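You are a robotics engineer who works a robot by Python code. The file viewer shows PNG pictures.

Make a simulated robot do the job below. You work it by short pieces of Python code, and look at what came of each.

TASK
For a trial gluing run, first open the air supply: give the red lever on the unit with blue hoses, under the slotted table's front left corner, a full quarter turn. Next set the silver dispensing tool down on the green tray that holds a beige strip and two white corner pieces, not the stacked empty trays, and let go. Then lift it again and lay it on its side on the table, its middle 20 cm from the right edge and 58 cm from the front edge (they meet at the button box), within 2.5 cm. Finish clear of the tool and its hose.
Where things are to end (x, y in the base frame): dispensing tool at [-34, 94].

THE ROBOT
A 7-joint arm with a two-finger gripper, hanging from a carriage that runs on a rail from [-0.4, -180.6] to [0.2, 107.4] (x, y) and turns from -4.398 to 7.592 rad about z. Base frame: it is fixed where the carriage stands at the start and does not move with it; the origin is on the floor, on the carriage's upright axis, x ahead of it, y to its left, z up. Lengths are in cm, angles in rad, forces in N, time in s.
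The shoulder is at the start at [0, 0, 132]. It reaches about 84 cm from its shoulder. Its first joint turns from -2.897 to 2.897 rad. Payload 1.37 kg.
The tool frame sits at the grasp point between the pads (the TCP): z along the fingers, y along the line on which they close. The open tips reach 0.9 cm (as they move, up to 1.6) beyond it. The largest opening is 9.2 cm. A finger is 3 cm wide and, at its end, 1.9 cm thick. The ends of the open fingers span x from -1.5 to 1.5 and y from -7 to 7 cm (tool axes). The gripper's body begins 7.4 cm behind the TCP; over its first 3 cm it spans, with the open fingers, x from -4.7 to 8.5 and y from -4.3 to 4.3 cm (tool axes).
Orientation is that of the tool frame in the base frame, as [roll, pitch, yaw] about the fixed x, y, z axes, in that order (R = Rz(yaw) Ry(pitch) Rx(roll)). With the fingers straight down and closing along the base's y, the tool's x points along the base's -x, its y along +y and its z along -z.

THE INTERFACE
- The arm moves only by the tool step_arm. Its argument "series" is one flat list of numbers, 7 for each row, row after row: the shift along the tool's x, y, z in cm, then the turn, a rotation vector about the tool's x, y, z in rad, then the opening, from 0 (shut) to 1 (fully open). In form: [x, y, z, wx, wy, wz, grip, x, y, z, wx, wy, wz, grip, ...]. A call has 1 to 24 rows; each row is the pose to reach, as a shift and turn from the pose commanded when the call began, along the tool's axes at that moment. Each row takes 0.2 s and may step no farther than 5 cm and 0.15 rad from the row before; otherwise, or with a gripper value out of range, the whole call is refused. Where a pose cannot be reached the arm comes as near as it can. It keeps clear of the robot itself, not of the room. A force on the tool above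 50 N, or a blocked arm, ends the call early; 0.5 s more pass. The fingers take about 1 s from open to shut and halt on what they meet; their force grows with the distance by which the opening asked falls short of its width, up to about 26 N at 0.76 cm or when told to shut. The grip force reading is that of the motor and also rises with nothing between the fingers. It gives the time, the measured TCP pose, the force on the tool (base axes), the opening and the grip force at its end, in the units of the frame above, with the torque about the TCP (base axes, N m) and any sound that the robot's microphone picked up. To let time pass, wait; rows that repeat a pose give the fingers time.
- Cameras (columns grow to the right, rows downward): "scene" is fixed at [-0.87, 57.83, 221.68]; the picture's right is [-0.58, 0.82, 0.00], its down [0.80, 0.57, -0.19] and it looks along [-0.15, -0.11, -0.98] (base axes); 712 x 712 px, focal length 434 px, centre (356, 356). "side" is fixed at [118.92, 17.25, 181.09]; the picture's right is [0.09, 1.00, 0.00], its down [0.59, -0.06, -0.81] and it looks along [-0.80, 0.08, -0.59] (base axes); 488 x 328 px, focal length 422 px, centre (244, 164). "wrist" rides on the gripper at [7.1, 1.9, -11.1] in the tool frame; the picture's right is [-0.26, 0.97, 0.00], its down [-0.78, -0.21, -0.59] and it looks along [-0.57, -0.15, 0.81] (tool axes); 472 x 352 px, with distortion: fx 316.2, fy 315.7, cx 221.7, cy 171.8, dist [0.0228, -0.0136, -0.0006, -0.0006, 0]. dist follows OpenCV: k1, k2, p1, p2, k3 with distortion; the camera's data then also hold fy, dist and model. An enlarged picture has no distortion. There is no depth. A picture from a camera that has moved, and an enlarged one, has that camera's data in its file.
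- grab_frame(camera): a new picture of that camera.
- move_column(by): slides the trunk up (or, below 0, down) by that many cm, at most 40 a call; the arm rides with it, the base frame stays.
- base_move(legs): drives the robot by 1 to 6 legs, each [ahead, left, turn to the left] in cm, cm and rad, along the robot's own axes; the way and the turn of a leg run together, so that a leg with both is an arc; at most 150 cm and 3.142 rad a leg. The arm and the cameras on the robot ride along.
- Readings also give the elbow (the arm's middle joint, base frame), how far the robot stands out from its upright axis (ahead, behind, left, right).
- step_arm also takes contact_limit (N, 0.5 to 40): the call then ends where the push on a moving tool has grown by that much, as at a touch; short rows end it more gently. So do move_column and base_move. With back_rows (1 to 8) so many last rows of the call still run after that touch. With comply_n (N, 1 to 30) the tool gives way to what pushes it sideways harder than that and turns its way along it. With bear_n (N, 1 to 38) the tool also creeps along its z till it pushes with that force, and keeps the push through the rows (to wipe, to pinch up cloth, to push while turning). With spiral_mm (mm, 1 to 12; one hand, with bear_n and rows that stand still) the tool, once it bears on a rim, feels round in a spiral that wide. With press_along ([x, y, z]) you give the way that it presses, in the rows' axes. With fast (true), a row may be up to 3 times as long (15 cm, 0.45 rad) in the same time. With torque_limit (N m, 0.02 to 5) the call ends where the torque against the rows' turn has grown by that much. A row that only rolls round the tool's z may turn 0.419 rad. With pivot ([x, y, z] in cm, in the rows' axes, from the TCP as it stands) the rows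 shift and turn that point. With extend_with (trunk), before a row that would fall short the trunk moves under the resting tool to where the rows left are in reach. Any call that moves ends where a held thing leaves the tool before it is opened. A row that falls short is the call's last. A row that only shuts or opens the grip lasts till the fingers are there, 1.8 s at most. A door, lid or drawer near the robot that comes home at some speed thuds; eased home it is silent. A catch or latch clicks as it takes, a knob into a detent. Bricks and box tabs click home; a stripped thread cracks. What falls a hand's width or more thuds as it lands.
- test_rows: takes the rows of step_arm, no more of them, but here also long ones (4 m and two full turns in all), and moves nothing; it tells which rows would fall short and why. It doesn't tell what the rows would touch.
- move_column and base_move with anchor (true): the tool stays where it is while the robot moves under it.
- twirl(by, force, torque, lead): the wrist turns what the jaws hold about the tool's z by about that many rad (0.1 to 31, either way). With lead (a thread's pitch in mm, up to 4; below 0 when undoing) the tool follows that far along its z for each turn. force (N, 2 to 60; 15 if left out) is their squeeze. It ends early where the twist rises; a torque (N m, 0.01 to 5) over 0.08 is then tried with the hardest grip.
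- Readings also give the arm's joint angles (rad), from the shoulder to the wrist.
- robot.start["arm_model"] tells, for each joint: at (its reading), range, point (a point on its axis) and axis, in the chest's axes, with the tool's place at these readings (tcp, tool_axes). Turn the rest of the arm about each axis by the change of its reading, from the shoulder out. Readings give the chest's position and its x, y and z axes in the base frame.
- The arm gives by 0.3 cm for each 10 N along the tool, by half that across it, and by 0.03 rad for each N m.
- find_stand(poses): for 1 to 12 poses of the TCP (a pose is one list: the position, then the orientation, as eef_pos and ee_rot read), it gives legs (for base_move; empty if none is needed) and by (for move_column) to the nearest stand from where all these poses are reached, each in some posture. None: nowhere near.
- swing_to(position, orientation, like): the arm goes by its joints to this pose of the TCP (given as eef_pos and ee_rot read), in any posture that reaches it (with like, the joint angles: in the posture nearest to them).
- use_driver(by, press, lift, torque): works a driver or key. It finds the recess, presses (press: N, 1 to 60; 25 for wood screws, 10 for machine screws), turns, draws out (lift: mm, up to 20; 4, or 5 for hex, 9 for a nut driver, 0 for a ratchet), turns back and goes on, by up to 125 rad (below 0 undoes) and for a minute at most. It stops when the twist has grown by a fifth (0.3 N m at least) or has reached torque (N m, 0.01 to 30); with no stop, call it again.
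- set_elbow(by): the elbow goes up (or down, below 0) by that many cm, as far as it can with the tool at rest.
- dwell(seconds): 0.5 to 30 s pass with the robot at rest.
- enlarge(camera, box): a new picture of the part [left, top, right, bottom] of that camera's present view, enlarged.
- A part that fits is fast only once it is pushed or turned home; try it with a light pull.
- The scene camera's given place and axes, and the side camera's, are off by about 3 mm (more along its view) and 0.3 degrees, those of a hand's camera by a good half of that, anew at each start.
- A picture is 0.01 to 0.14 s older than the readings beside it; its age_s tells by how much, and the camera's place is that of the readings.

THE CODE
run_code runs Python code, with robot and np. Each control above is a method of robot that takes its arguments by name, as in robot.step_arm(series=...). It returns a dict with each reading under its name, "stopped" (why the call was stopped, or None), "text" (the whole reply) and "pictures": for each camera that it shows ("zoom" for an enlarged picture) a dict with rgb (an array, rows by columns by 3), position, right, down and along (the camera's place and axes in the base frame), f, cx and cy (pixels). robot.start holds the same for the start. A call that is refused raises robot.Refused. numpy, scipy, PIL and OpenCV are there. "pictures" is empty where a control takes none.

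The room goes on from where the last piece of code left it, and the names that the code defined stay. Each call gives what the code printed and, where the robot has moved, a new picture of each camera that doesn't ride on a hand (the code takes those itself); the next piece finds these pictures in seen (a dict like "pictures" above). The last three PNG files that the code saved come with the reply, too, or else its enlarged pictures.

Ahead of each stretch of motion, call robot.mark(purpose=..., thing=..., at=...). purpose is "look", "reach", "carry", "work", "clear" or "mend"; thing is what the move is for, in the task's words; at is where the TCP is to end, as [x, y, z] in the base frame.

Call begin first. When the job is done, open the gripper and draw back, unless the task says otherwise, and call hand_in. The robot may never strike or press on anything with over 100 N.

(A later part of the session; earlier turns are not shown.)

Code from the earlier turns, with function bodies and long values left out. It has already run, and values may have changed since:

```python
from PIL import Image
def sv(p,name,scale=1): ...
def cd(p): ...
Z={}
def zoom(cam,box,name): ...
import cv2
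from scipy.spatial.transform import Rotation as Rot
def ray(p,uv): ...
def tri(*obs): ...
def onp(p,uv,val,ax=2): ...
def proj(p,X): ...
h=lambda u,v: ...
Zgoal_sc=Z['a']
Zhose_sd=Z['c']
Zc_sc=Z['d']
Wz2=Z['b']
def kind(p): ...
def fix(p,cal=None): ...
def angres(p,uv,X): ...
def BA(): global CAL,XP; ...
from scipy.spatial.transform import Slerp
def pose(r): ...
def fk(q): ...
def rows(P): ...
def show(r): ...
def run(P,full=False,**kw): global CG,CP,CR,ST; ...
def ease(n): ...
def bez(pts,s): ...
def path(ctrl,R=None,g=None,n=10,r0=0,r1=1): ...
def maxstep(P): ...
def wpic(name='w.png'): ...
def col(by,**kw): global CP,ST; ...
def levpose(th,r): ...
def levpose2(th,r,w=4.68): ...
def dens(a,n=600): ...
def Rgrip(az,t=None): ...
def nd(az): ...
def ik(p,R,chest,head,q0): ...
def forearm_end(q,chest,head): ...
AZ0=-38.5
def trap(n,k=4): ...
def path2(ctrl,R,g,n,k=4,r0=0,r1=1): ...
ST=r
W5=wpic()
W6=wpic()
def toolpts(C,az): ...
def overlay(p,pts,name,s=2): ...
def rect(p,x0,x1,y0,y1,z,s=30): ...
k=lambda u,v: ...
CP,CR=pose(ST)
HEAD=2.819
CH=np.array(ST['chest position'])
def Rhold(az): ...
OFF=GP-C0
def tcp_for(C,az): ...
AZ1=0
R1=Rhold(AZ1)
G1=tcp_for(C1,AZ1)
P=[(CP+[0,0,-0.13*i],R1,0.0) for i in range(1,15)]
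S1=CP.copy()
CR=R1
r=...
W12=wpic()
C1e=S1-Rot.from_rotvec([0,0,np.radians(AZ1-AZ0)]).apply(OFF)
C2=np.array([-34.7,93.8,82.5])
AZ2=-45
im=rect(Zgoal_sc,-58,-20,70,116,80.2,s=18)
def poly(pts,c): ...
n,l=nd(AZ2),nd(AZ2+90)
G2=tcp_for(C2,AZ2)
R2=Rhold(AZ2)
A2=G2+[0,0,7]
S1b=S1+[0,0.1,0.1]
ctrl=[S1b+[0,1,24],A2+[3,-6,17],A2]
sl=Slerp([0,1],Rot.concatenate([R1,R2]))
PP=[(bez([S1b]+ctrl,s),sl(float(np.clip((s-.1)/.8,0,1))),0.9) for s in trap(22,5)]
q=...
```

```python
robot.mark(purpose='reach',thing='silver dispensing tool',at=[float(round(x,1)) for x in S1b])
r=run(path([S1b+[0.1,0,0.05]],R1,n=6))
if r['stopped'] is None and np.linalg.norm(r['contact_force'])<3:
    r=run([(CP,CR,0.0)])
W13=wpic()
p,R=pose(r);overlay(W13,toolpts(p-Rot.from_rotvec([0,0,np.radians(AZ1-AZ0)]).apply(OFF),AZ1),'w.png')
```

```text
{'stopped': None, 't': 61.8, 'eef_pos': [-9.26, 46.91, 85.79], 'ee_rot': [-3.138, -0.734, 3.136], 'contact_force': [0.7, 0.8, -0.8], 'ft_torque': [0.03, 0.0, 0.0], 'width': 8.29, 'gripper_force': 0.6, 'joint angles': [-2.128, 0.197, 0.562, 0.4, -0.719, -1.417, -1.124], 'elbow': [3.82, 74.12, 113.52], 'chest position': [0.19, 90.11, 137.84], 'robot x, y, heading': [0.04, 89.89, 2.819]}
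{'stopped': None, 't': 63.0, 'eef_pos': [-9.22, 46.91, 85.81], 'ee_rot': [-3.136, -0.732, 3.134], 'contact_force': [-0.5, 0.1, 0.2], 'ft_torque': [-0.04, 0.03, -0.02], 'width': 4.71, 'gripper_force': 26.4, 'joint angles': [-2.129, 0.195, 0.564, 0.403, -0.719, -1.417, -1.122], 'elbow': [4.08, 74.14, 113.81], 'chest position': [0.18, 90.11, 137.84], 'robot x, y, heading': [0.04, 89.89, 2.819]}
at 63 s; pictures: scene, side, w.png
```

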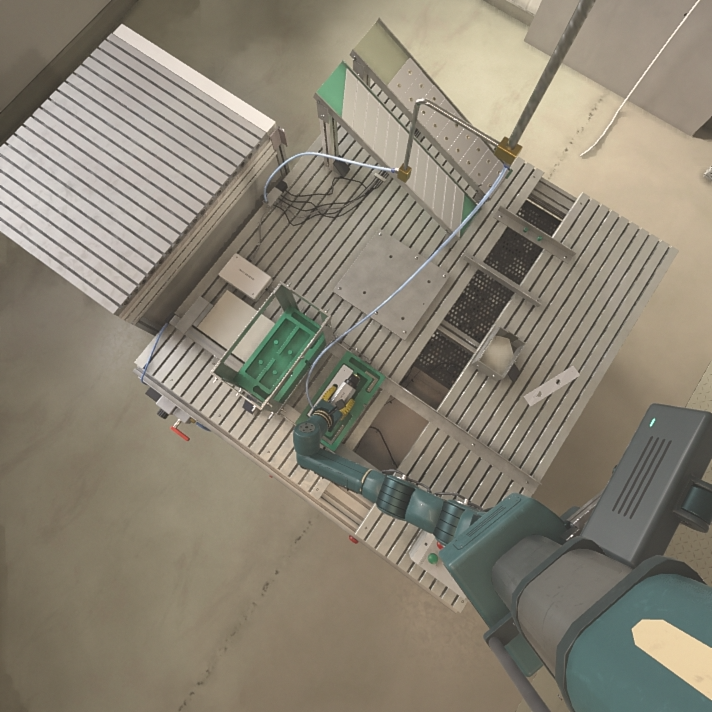

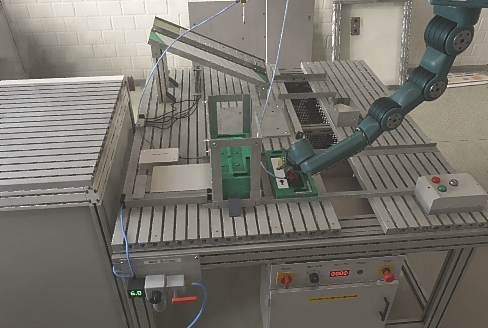

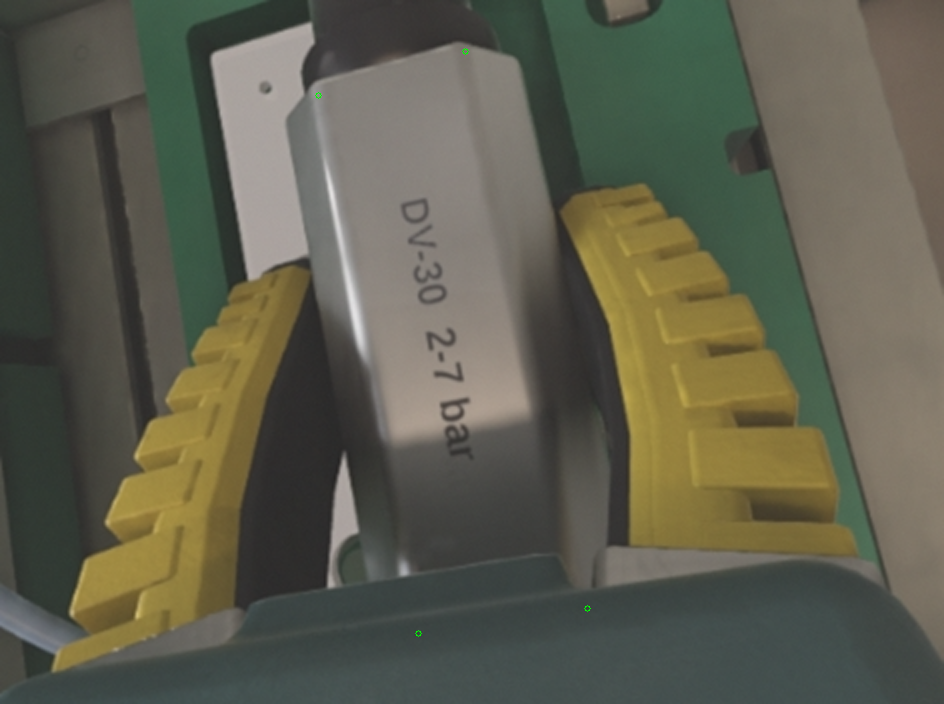

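```python
C2=np.array([-34.5,93.8,82.5]);AZ2=-50
G2=C2-0.37*nd(AZ2)+[0,0,.55];R2=Rhold(AZ2);A2=G2+[0,0,6]
robot.mark(purpose='carry',thing='silver dispensing tool',at=[float(round(x,1)) for x in G2])
P=path2([CP+[0,1,24],A2+[3,-6,17],A2],R2,0.0,23,k=5,r0=.1,r1=.9)
t=robot.test_rows(series=rows(P))['text'];print(maxstep(P),t,G2)
if 'every row' in t: r=run(P,full=True)
W14=wpic()
zoom('side',[290,70,440,171],'a');sv(Z['a'],'a.png',2)
zoom('scene',[410,290,590,470],'b')
```

```text
(np.float64(3.94), 0.057) every row is in reach [-34.73783142  94.08343644  83.05      ]
t: 68.1
eef_pos: [-34.51, 94.07, 89.28]
ee_rot: [-3.135, -0.73, 2.262]
contact_force: [0.2, -0.1, -5.2]
ft_torque: [0.01, -0.01, 0.01]
width: 4.71
gripper_force: 26.7
joint angles: [-0.78, -0.698, 0.944, 1.105, -0.75, -1.246, -1.597]
elbow: [2.71, 91.31, 111.46]
joints allow a turn about the tool's z of: [4.712, -1.396]
trunk travel left (down, up): [-41.7, 24.3]
robot x, y, heading: [0.04, 89.89, 2.819]
stands out: [38.0, 15.4, 22.8, 15.3]
chest position: [0.2, 90.11, 137.84]
chest axes: [[-0.9476, 0.3195, -0.0002], [-0.3195, -0.9476, 0.0], [-0.0002, 0.0, 1.0]]
a (328, 488, 3) {'position': [118.92, 17.25, 181.09], 'right': [0.0949, 0.9955, 0.0], 'down': [0.5861, -0.0559, -0.8083], 'along': [-0.8047, 0.0767, -0.5887], 'f': 1371.7, 'cx': -149.0, 'cy': 305.3, 'age_s': 0.11}
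b (712, 712, 3) {'position': [-0.87, 57.83, 221.68], 'right': [-0.5763, 0.8172, 0.0], 'down': [0.8026, 0.566, -0.1881], 'along': [-0.1537, -0.1084, -0.9822], 'f': 1715.3, 'cx': -213.6, 'cy': 261.1, 'age_s': 0.128}
at 68 s; pictures: scene, side, w.png, a.png, b.png
```

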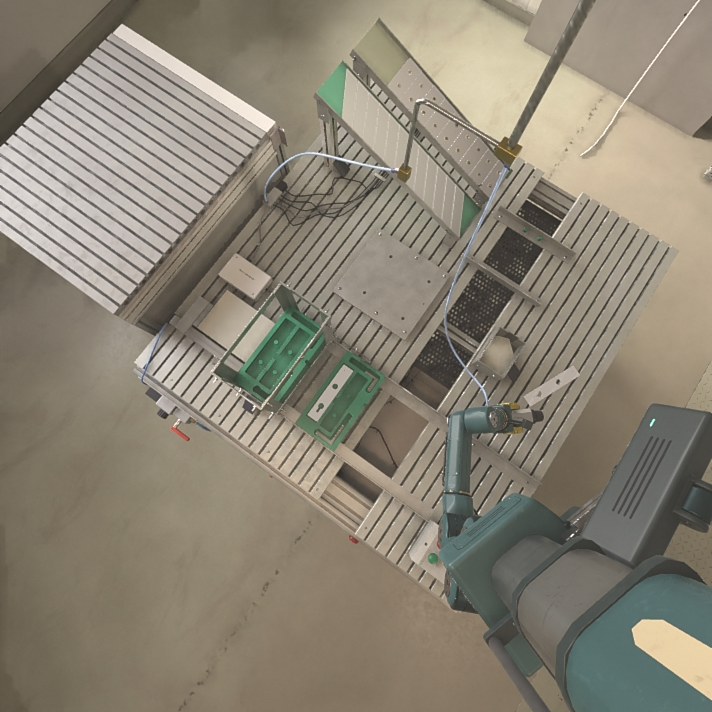

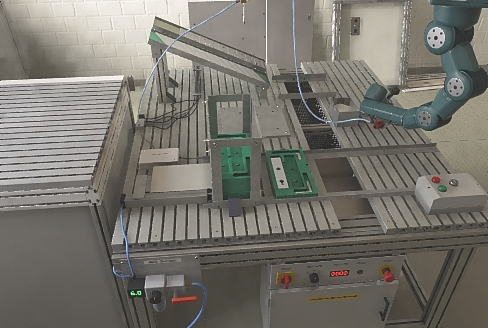

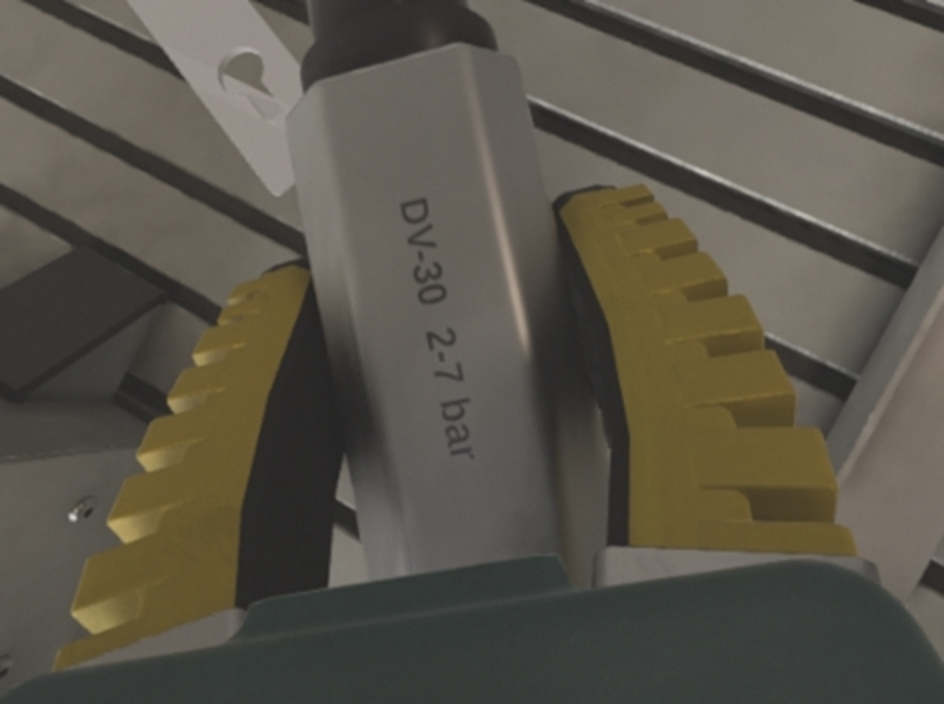

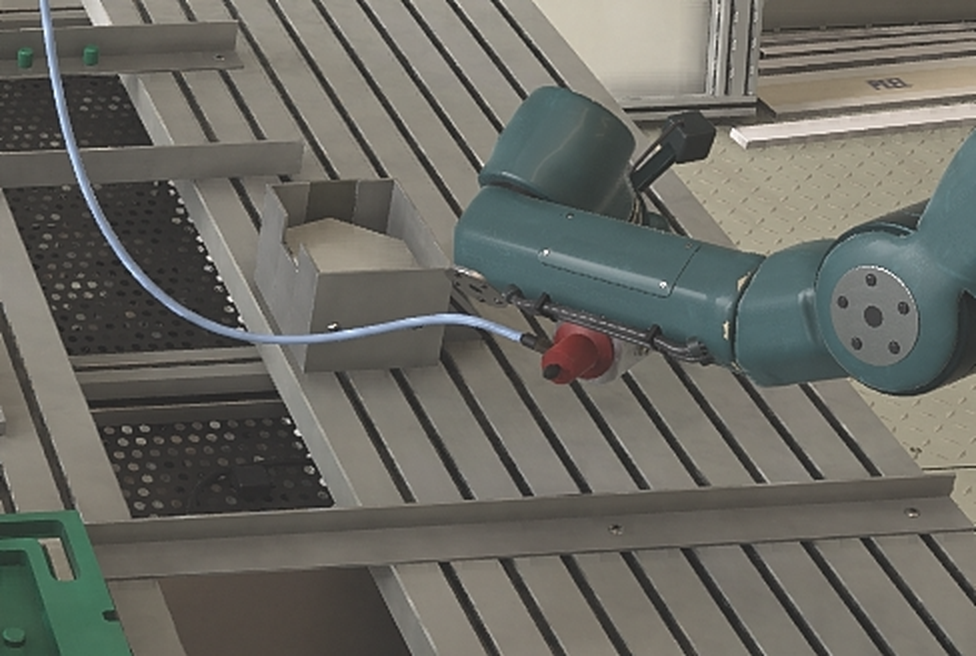

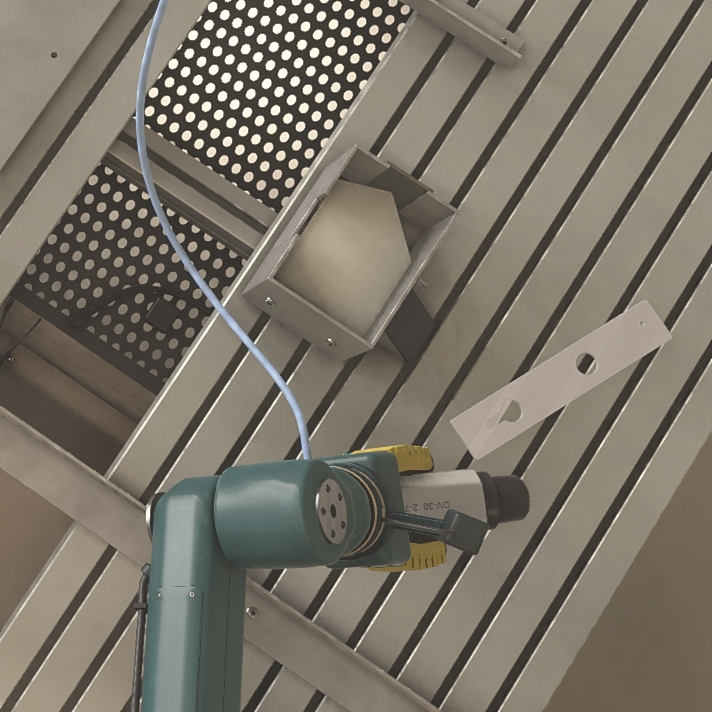

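```python
r=run(path([G2+[0,0,0.9]],n=5))
P=[(CP+[0,0,-0.13*i],R2,0.0) for i in range(1,15)]
r=run(P,full=True,contact_limit=5)
W15=wpic()
zoom('side',[310,85,430,166],'a');sv(Z['a'],'a.png',2)
```

```text
{'stopped': None, 't': 69.7, 'eef_pos': [-34.46, 93.99, 84.16], 'ee_rot': [-3.138, -0.726, 2.261], 'contact_force': [-0.3, 0.5, -4.8], 'ft_torque': [0.05, 0.02, 0.02], 'width': 4.71, 'gripper_force': 26.4, 'joint angles': [-0.775, -0.586, 0.822, 0.969, -0.792, -1.134, -1.491], 'elbow': [1.38, 90.69, 110.61], 'chest position': [0.2, 90.11, 137.84], 'robot x, y, heading': [0.04, 89.89, 2.819]}
t: 72.3
eef_pos: [-34.37, 93.91, 83.06]
ee_rot: [-3.136, -0.728, 2.263]
contact_force: [-0.4, -0.3, -2.9]
ft_torque: [0.08, 0.02, 0.01]
width: 4.71
gripper_force: 26.6
joint angles: [-0.773, -0.564, 0.796, 0.942, -0.801, -1.114, -1.47]
elbow: [1.66, 90.38, 110.12]
joints allow a turn about the tool's z of: [4.538, -1.571]
trunk travel left (down, up): [-41.7, 24.3]
robot x, y, heading: [0.04, 89.89, 2.819]
stands out: [38.0, 14.2, 22.0, 14.0]
chest position: [0.19, 90.11, 137.84]
chest axes: [[-0.9476, 0.3195, -0.0001], [-0.3195, -0.9476, -0.0001], [-0.0001, 0.0, 1.0]]
stopped in row 11: the force on the tool changed by as much as was asked; the commanded pose now lies on the row's line, as far along as the tool got
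a (328, 488, 3) {'position': [118.92, 17.25, 181.09], 'right': [0.0949, 0.9955, 0.0], 'down': [0.5861, -0.0559, -0.8083], 'along': [-0.8047, 0.0767, -0.5887], 'f': 1710.4, 'cx': -266.2, 'cy': 319.9, 'age_s': 0.116}
at 72 s; pictures: scene, side, w.png, a.png
```

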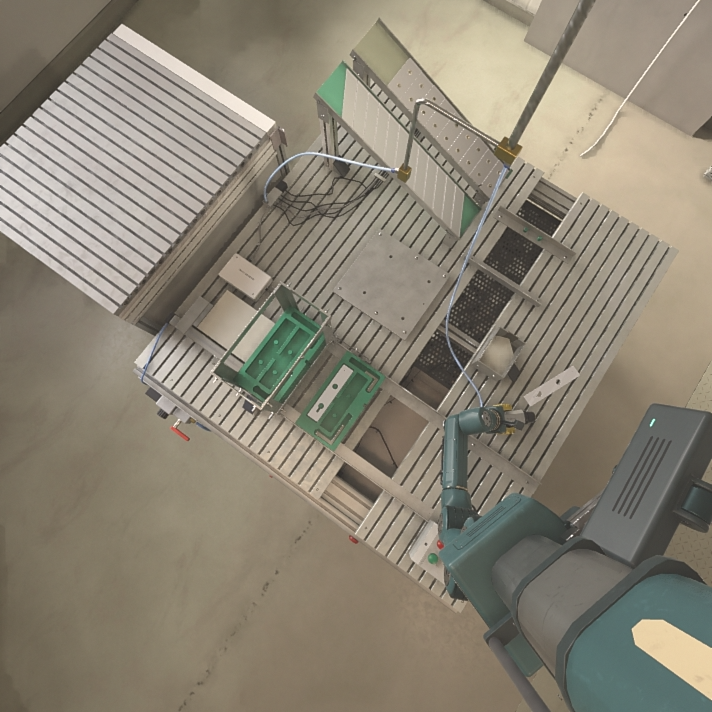

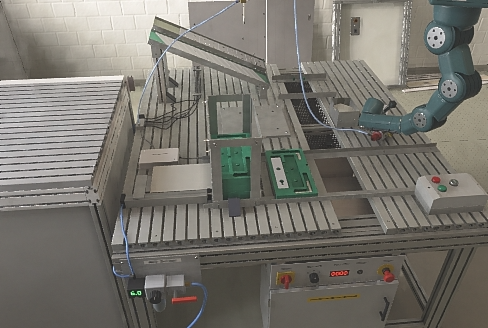

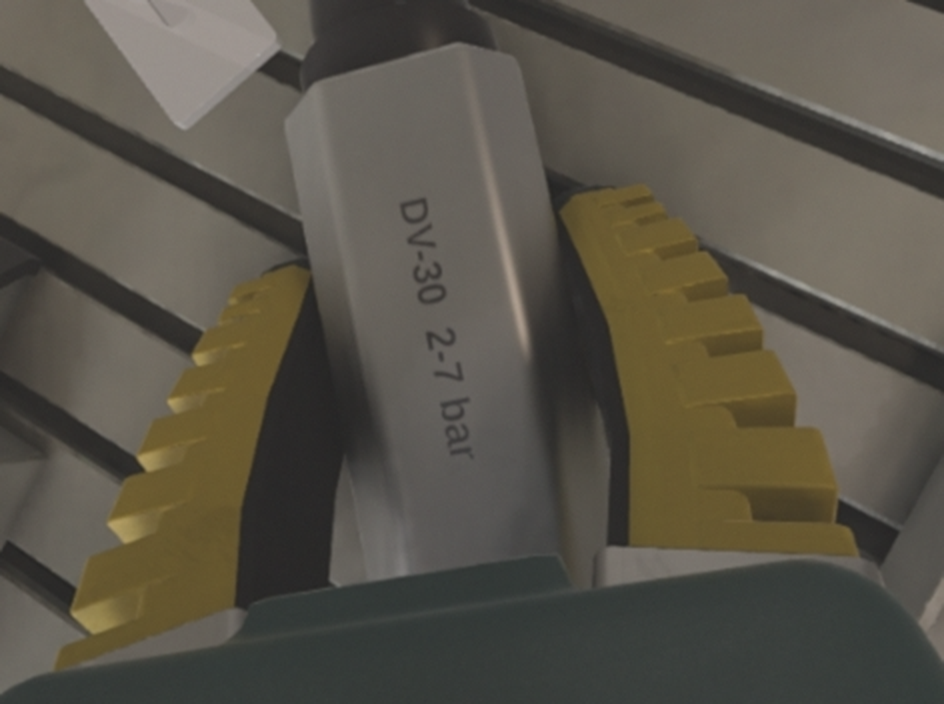

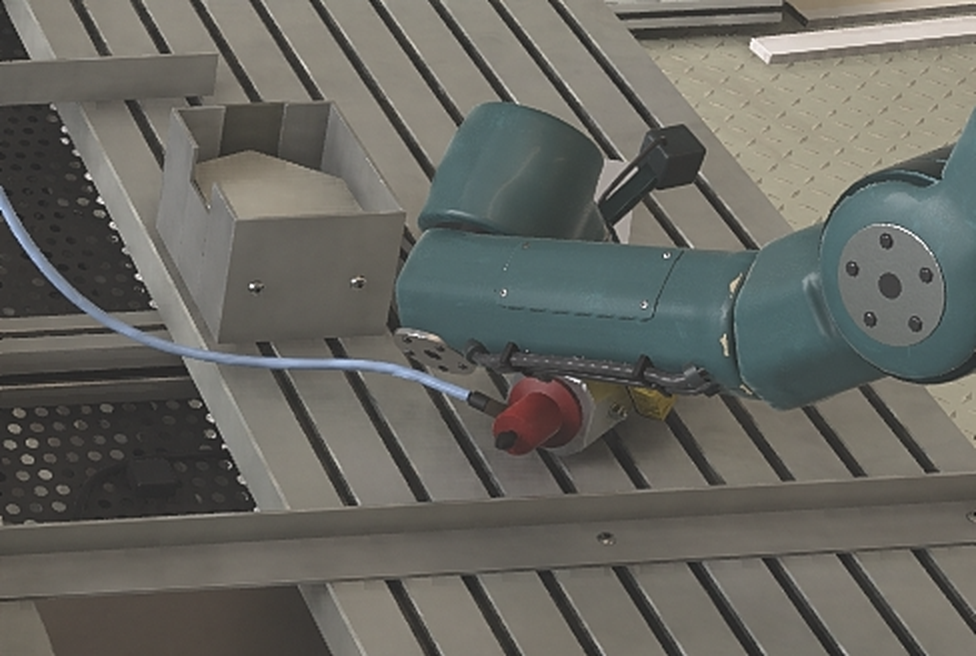

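```python
S2=CP.copy()
robot.mark(purpose='clear',thing='silver dispensing tool',at=[float(round(x,1)) for x in S2+[0,0,22]])
r=run([(CP,CR,0.9)])
if r['width']>7.5: r=col(22)
W16=wpic()
C2e=S2+0.37*nd(AZ2)-[0,0,.55];print(C2e)
Wf=zoom('wrist',[140,20,380,199],'w');overlay(Wf,toolpts(C2e,AZ2),'w.png')
Ff=zoom('scene',[450,365,560,475],'a');overlay(Ff,toolpts(C2e,AZ2),'a.png',1)
Sf=zoom('side',[330,95,430,162],'b');overlay(Sf,toolpts(C2e,AZ2),'b.png')
```

```text
{'stopped': None, 't': 73.0, 'eef_pos': [-34.38, 93.9, 83.06], 'ee_rot': [-3.136, -0.728, 2.263], 'contact_force': [-0.1, 0.0, -0.6], 'ft_torque': [0.01, 0.01, 0.02], 'width': 8.28, 'gripper_force': 0.8, 'joint angles': [-0.773, -0.564, 0.796, 0.942, -0.801, -1.114, -1.468], 'elbow': [1.66, 90.38, 110.12], 'chest position': [0.19, 90.11, 137.84], 'robot x, y, heading': [0.04, 89.89, 2.819]}
{'stopped': None, 't': 76.1, 'eef_pos': [-34.44, 93.96, 104.94], 'ee_rot': [-3.138, -0.728, 2.263], 'contact_force': [-0.4, 0.1, -0.1], 'ft_torque': [-0.01, -0.02, 0.0], 'width': 8.28, 'gripper_force': 1.6, 'joint angles': [-0.775, -0.565, 0.803, 0.93, -0.803, -1.11, -1.464], 'elbow': [1.28, 90.85, 132.44], 'chest position': [0.1, 89.88, 159.72], 'robot x, y, heading': [0.05, 89.89, 2.819]}
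[-34.13216858  93.62656356  82.51      ]
w (351, 472, 3) {'position': [-31.77, 93.55, 118.02], 'right': [0.8662, 0.4671, -0.1776], 'down': [0.4607, -0.8841, -0.0784], 'along': [-0.1937, -0.0139, -0.981], 'f': 621.7, 'cx': 161.0, 'cy': 297.2, 'age_s': 0.121}
a (712, 712, 3) {'position': [-0.87, 57.83, 221.68], 'right': [-0.5763, 0.8172, 0.0], 'down': [0.8026, 0.566, -0.1881], 'along': [-0.1537, -0.1084, -0.9822], 'f': 2806.8, 'cx': -608.4, 'cy': -58.3, 'age_s': 0.124}
b (328, 488, 3) {'position': [118.92, 17.25, 181.09], 'right': [0.0949, 0.9955, 0.0], 'down': [0.5861, -0.0559, -0.8083], 'along': [-0.8047, 0.0767, -0.5887], 'f': 2061.2, 'cx': -419.7, 'cy': 337.2, 'age_s': 0.106}
at 76 s; pictures: scene, side, w.png, a.png, b.png
```

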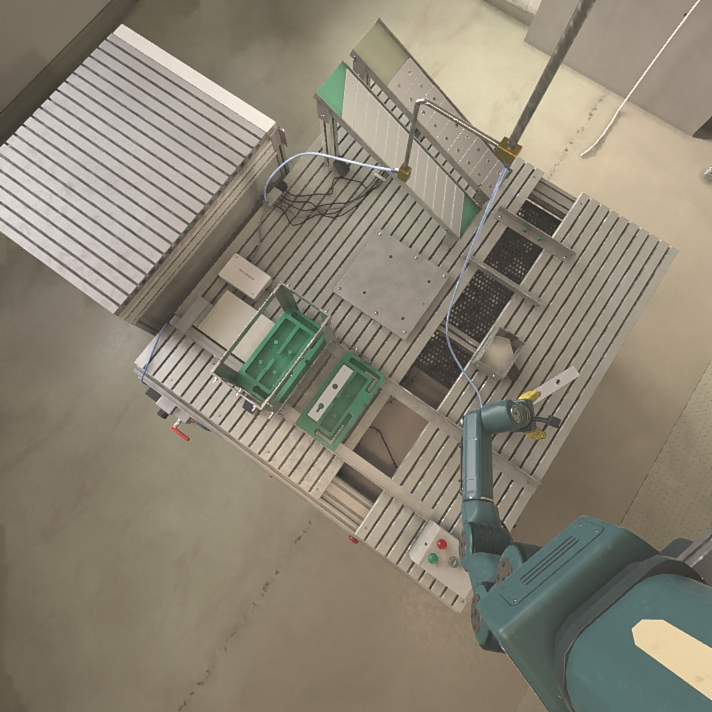

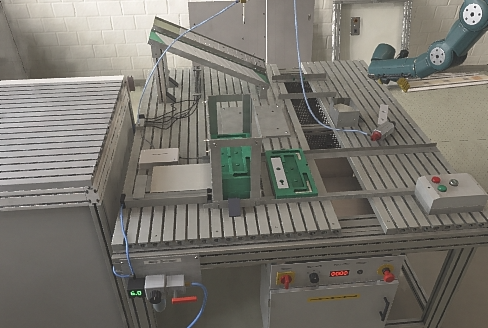

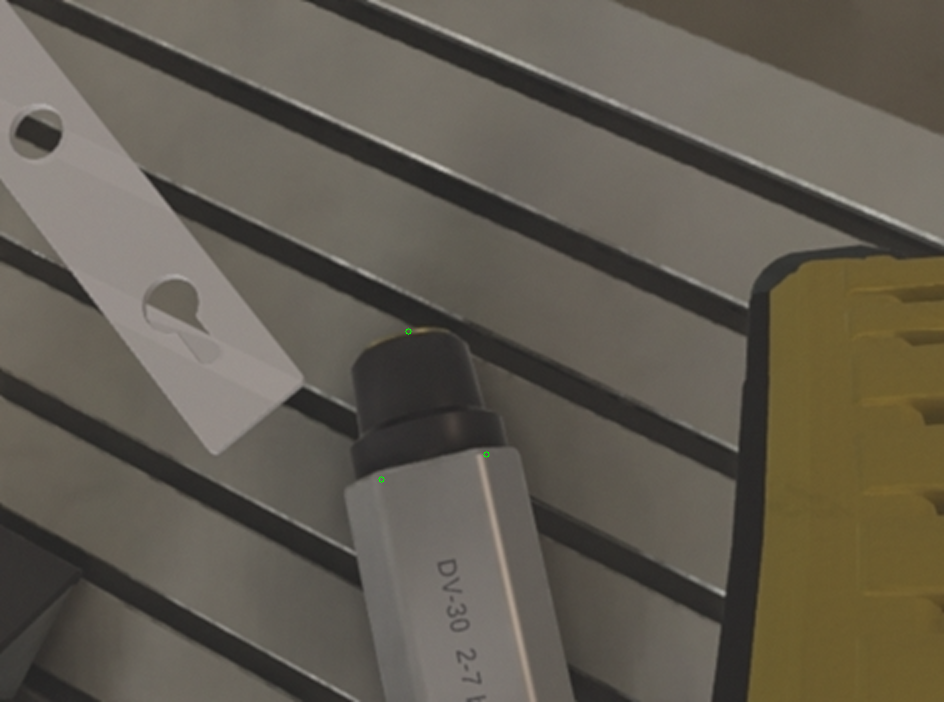

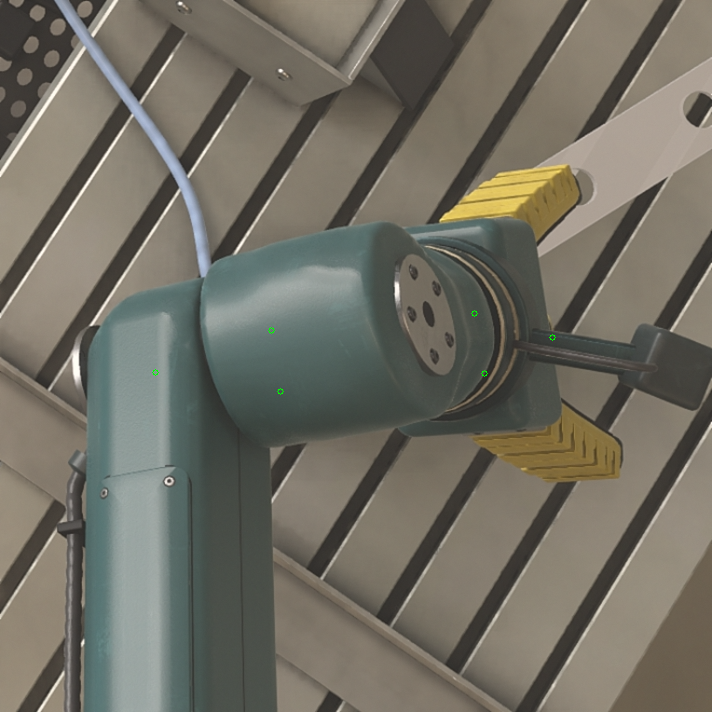

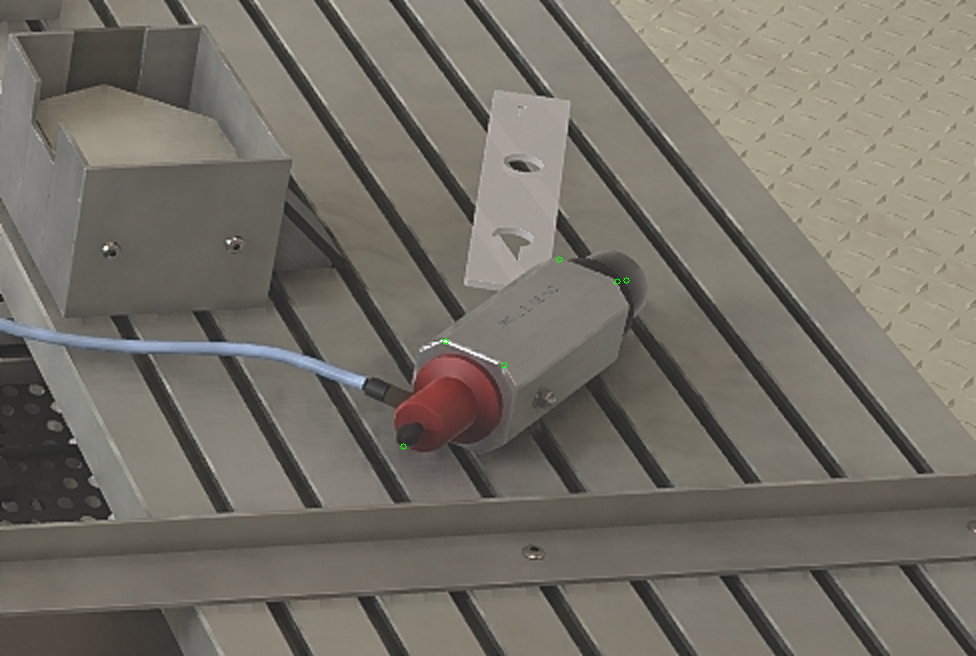

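```python
print('right edge',[onp(fix(Wf),h(*u),80) for u in [(612,0),(942,134)]])
print('tool back edge',[onp(fix(Wf),h(*u),85) for u in [(379,472),(483,448)]])
print('strip',[onp(fix(Wf),h(*u),80.3) for u in [(213,454),(302,378)]])
zoom('side',[115,240,412,328],'a');sv(Z['a'],'a.png',2.4)
zoom('scene',[280,335,400,455],'b')
zoom('side',[115,260,215,327],'c');sv(Z['c'],'c.png',2)
```

```text
right edge [array([-40.09, 113.49,  80.  ]), array([-29.42, 113.48,  80.  ])]
tool back edge [array([-38.59,  96.67,  85.  ]), array([-36.39,  98.5 ,  85.  ])]
strip [array([-44.59,  95.25,  80.3 ]), array([-43.16,  98.66,  80.3 ])]
a (328, 488, 3) {'position': [118.92, 17.25, 181.09], 'right': [0.0949, 0.9955, 0.0], 'down': [0.5861, -0.0559, -0.8083], 'along': [-0.8047, 0.0767, -0.5887], 'f': 694.0, 'cx': 212.0, 'cy': 58.5, 'age_s': 0.106}
b (712, 712, 3) {'position': [-0.87, 57.83, 221.68], 'right': [-0.5763, 0.8172, 0.0], 'down': [0.8026, 0.566, -0.1881], 'along': [-0.1537, -0.1084, -0.9822], 'f': 2572.9, 'cx': 450.9, 'cy': 124.6, 'age_s': 0.124}
c (328, 488, 3) {'position': [118.92, 17.25, 181.09], 'right': [0.0949, 0.9955, 0.0], 'down': [0.5861, -0.0559, -0.8083], 'along': [-0.8047, 0.0767, -0.5887], 'f': 2061.2, 'cx': 629.5, 'cy': -468.0, 'age_s': 0.106}
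at 76 s; pictures: a.png, b.png, c.png
```

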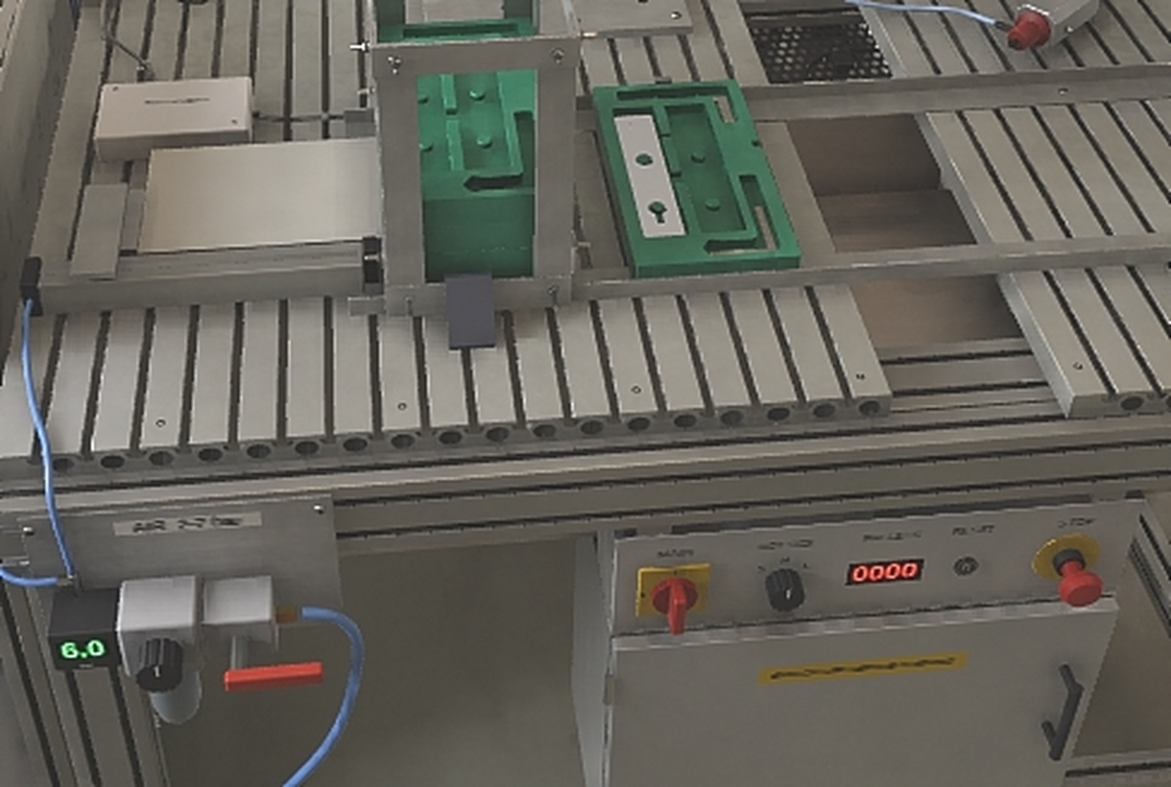

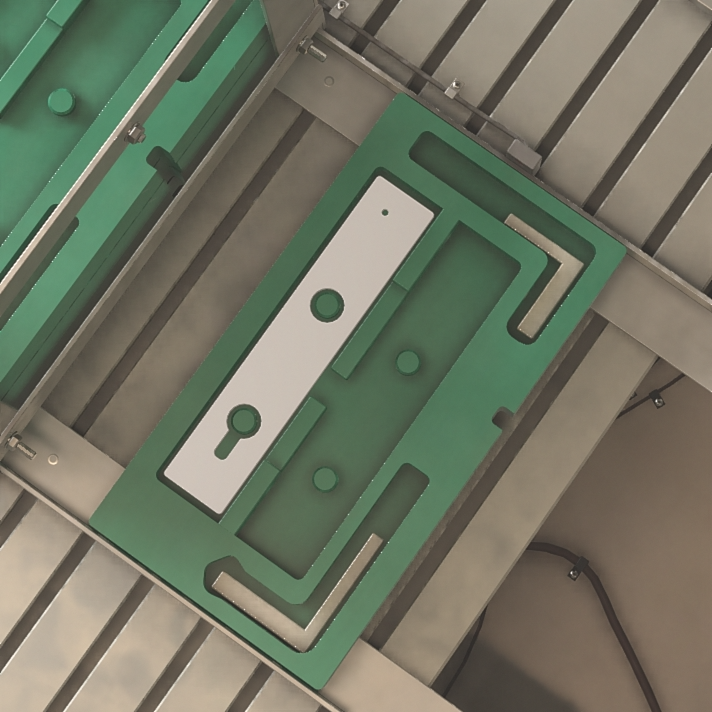

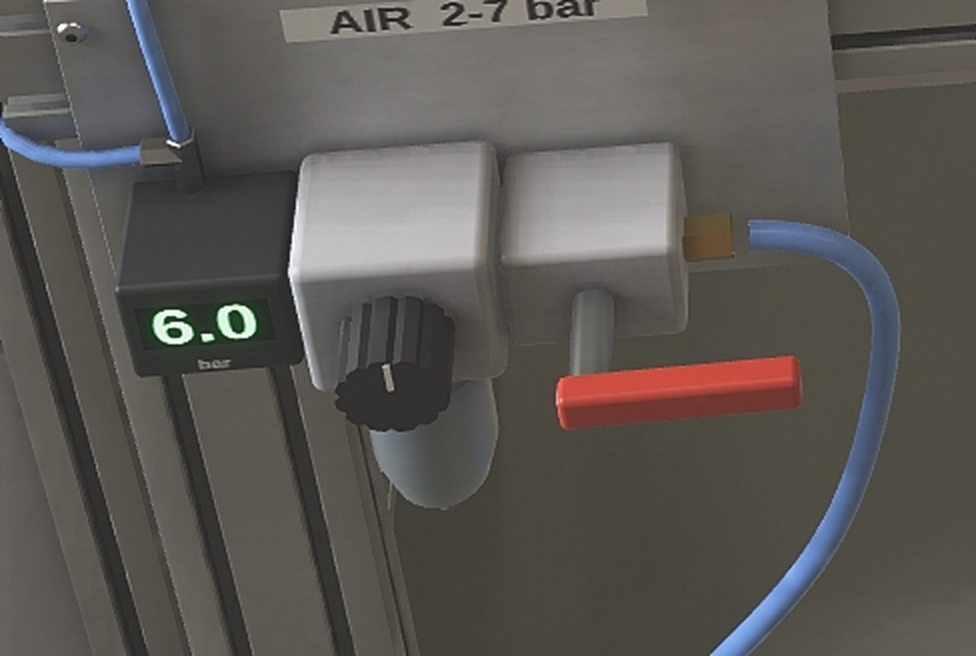

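Request:
hand_in()

```text
Handed in.
```

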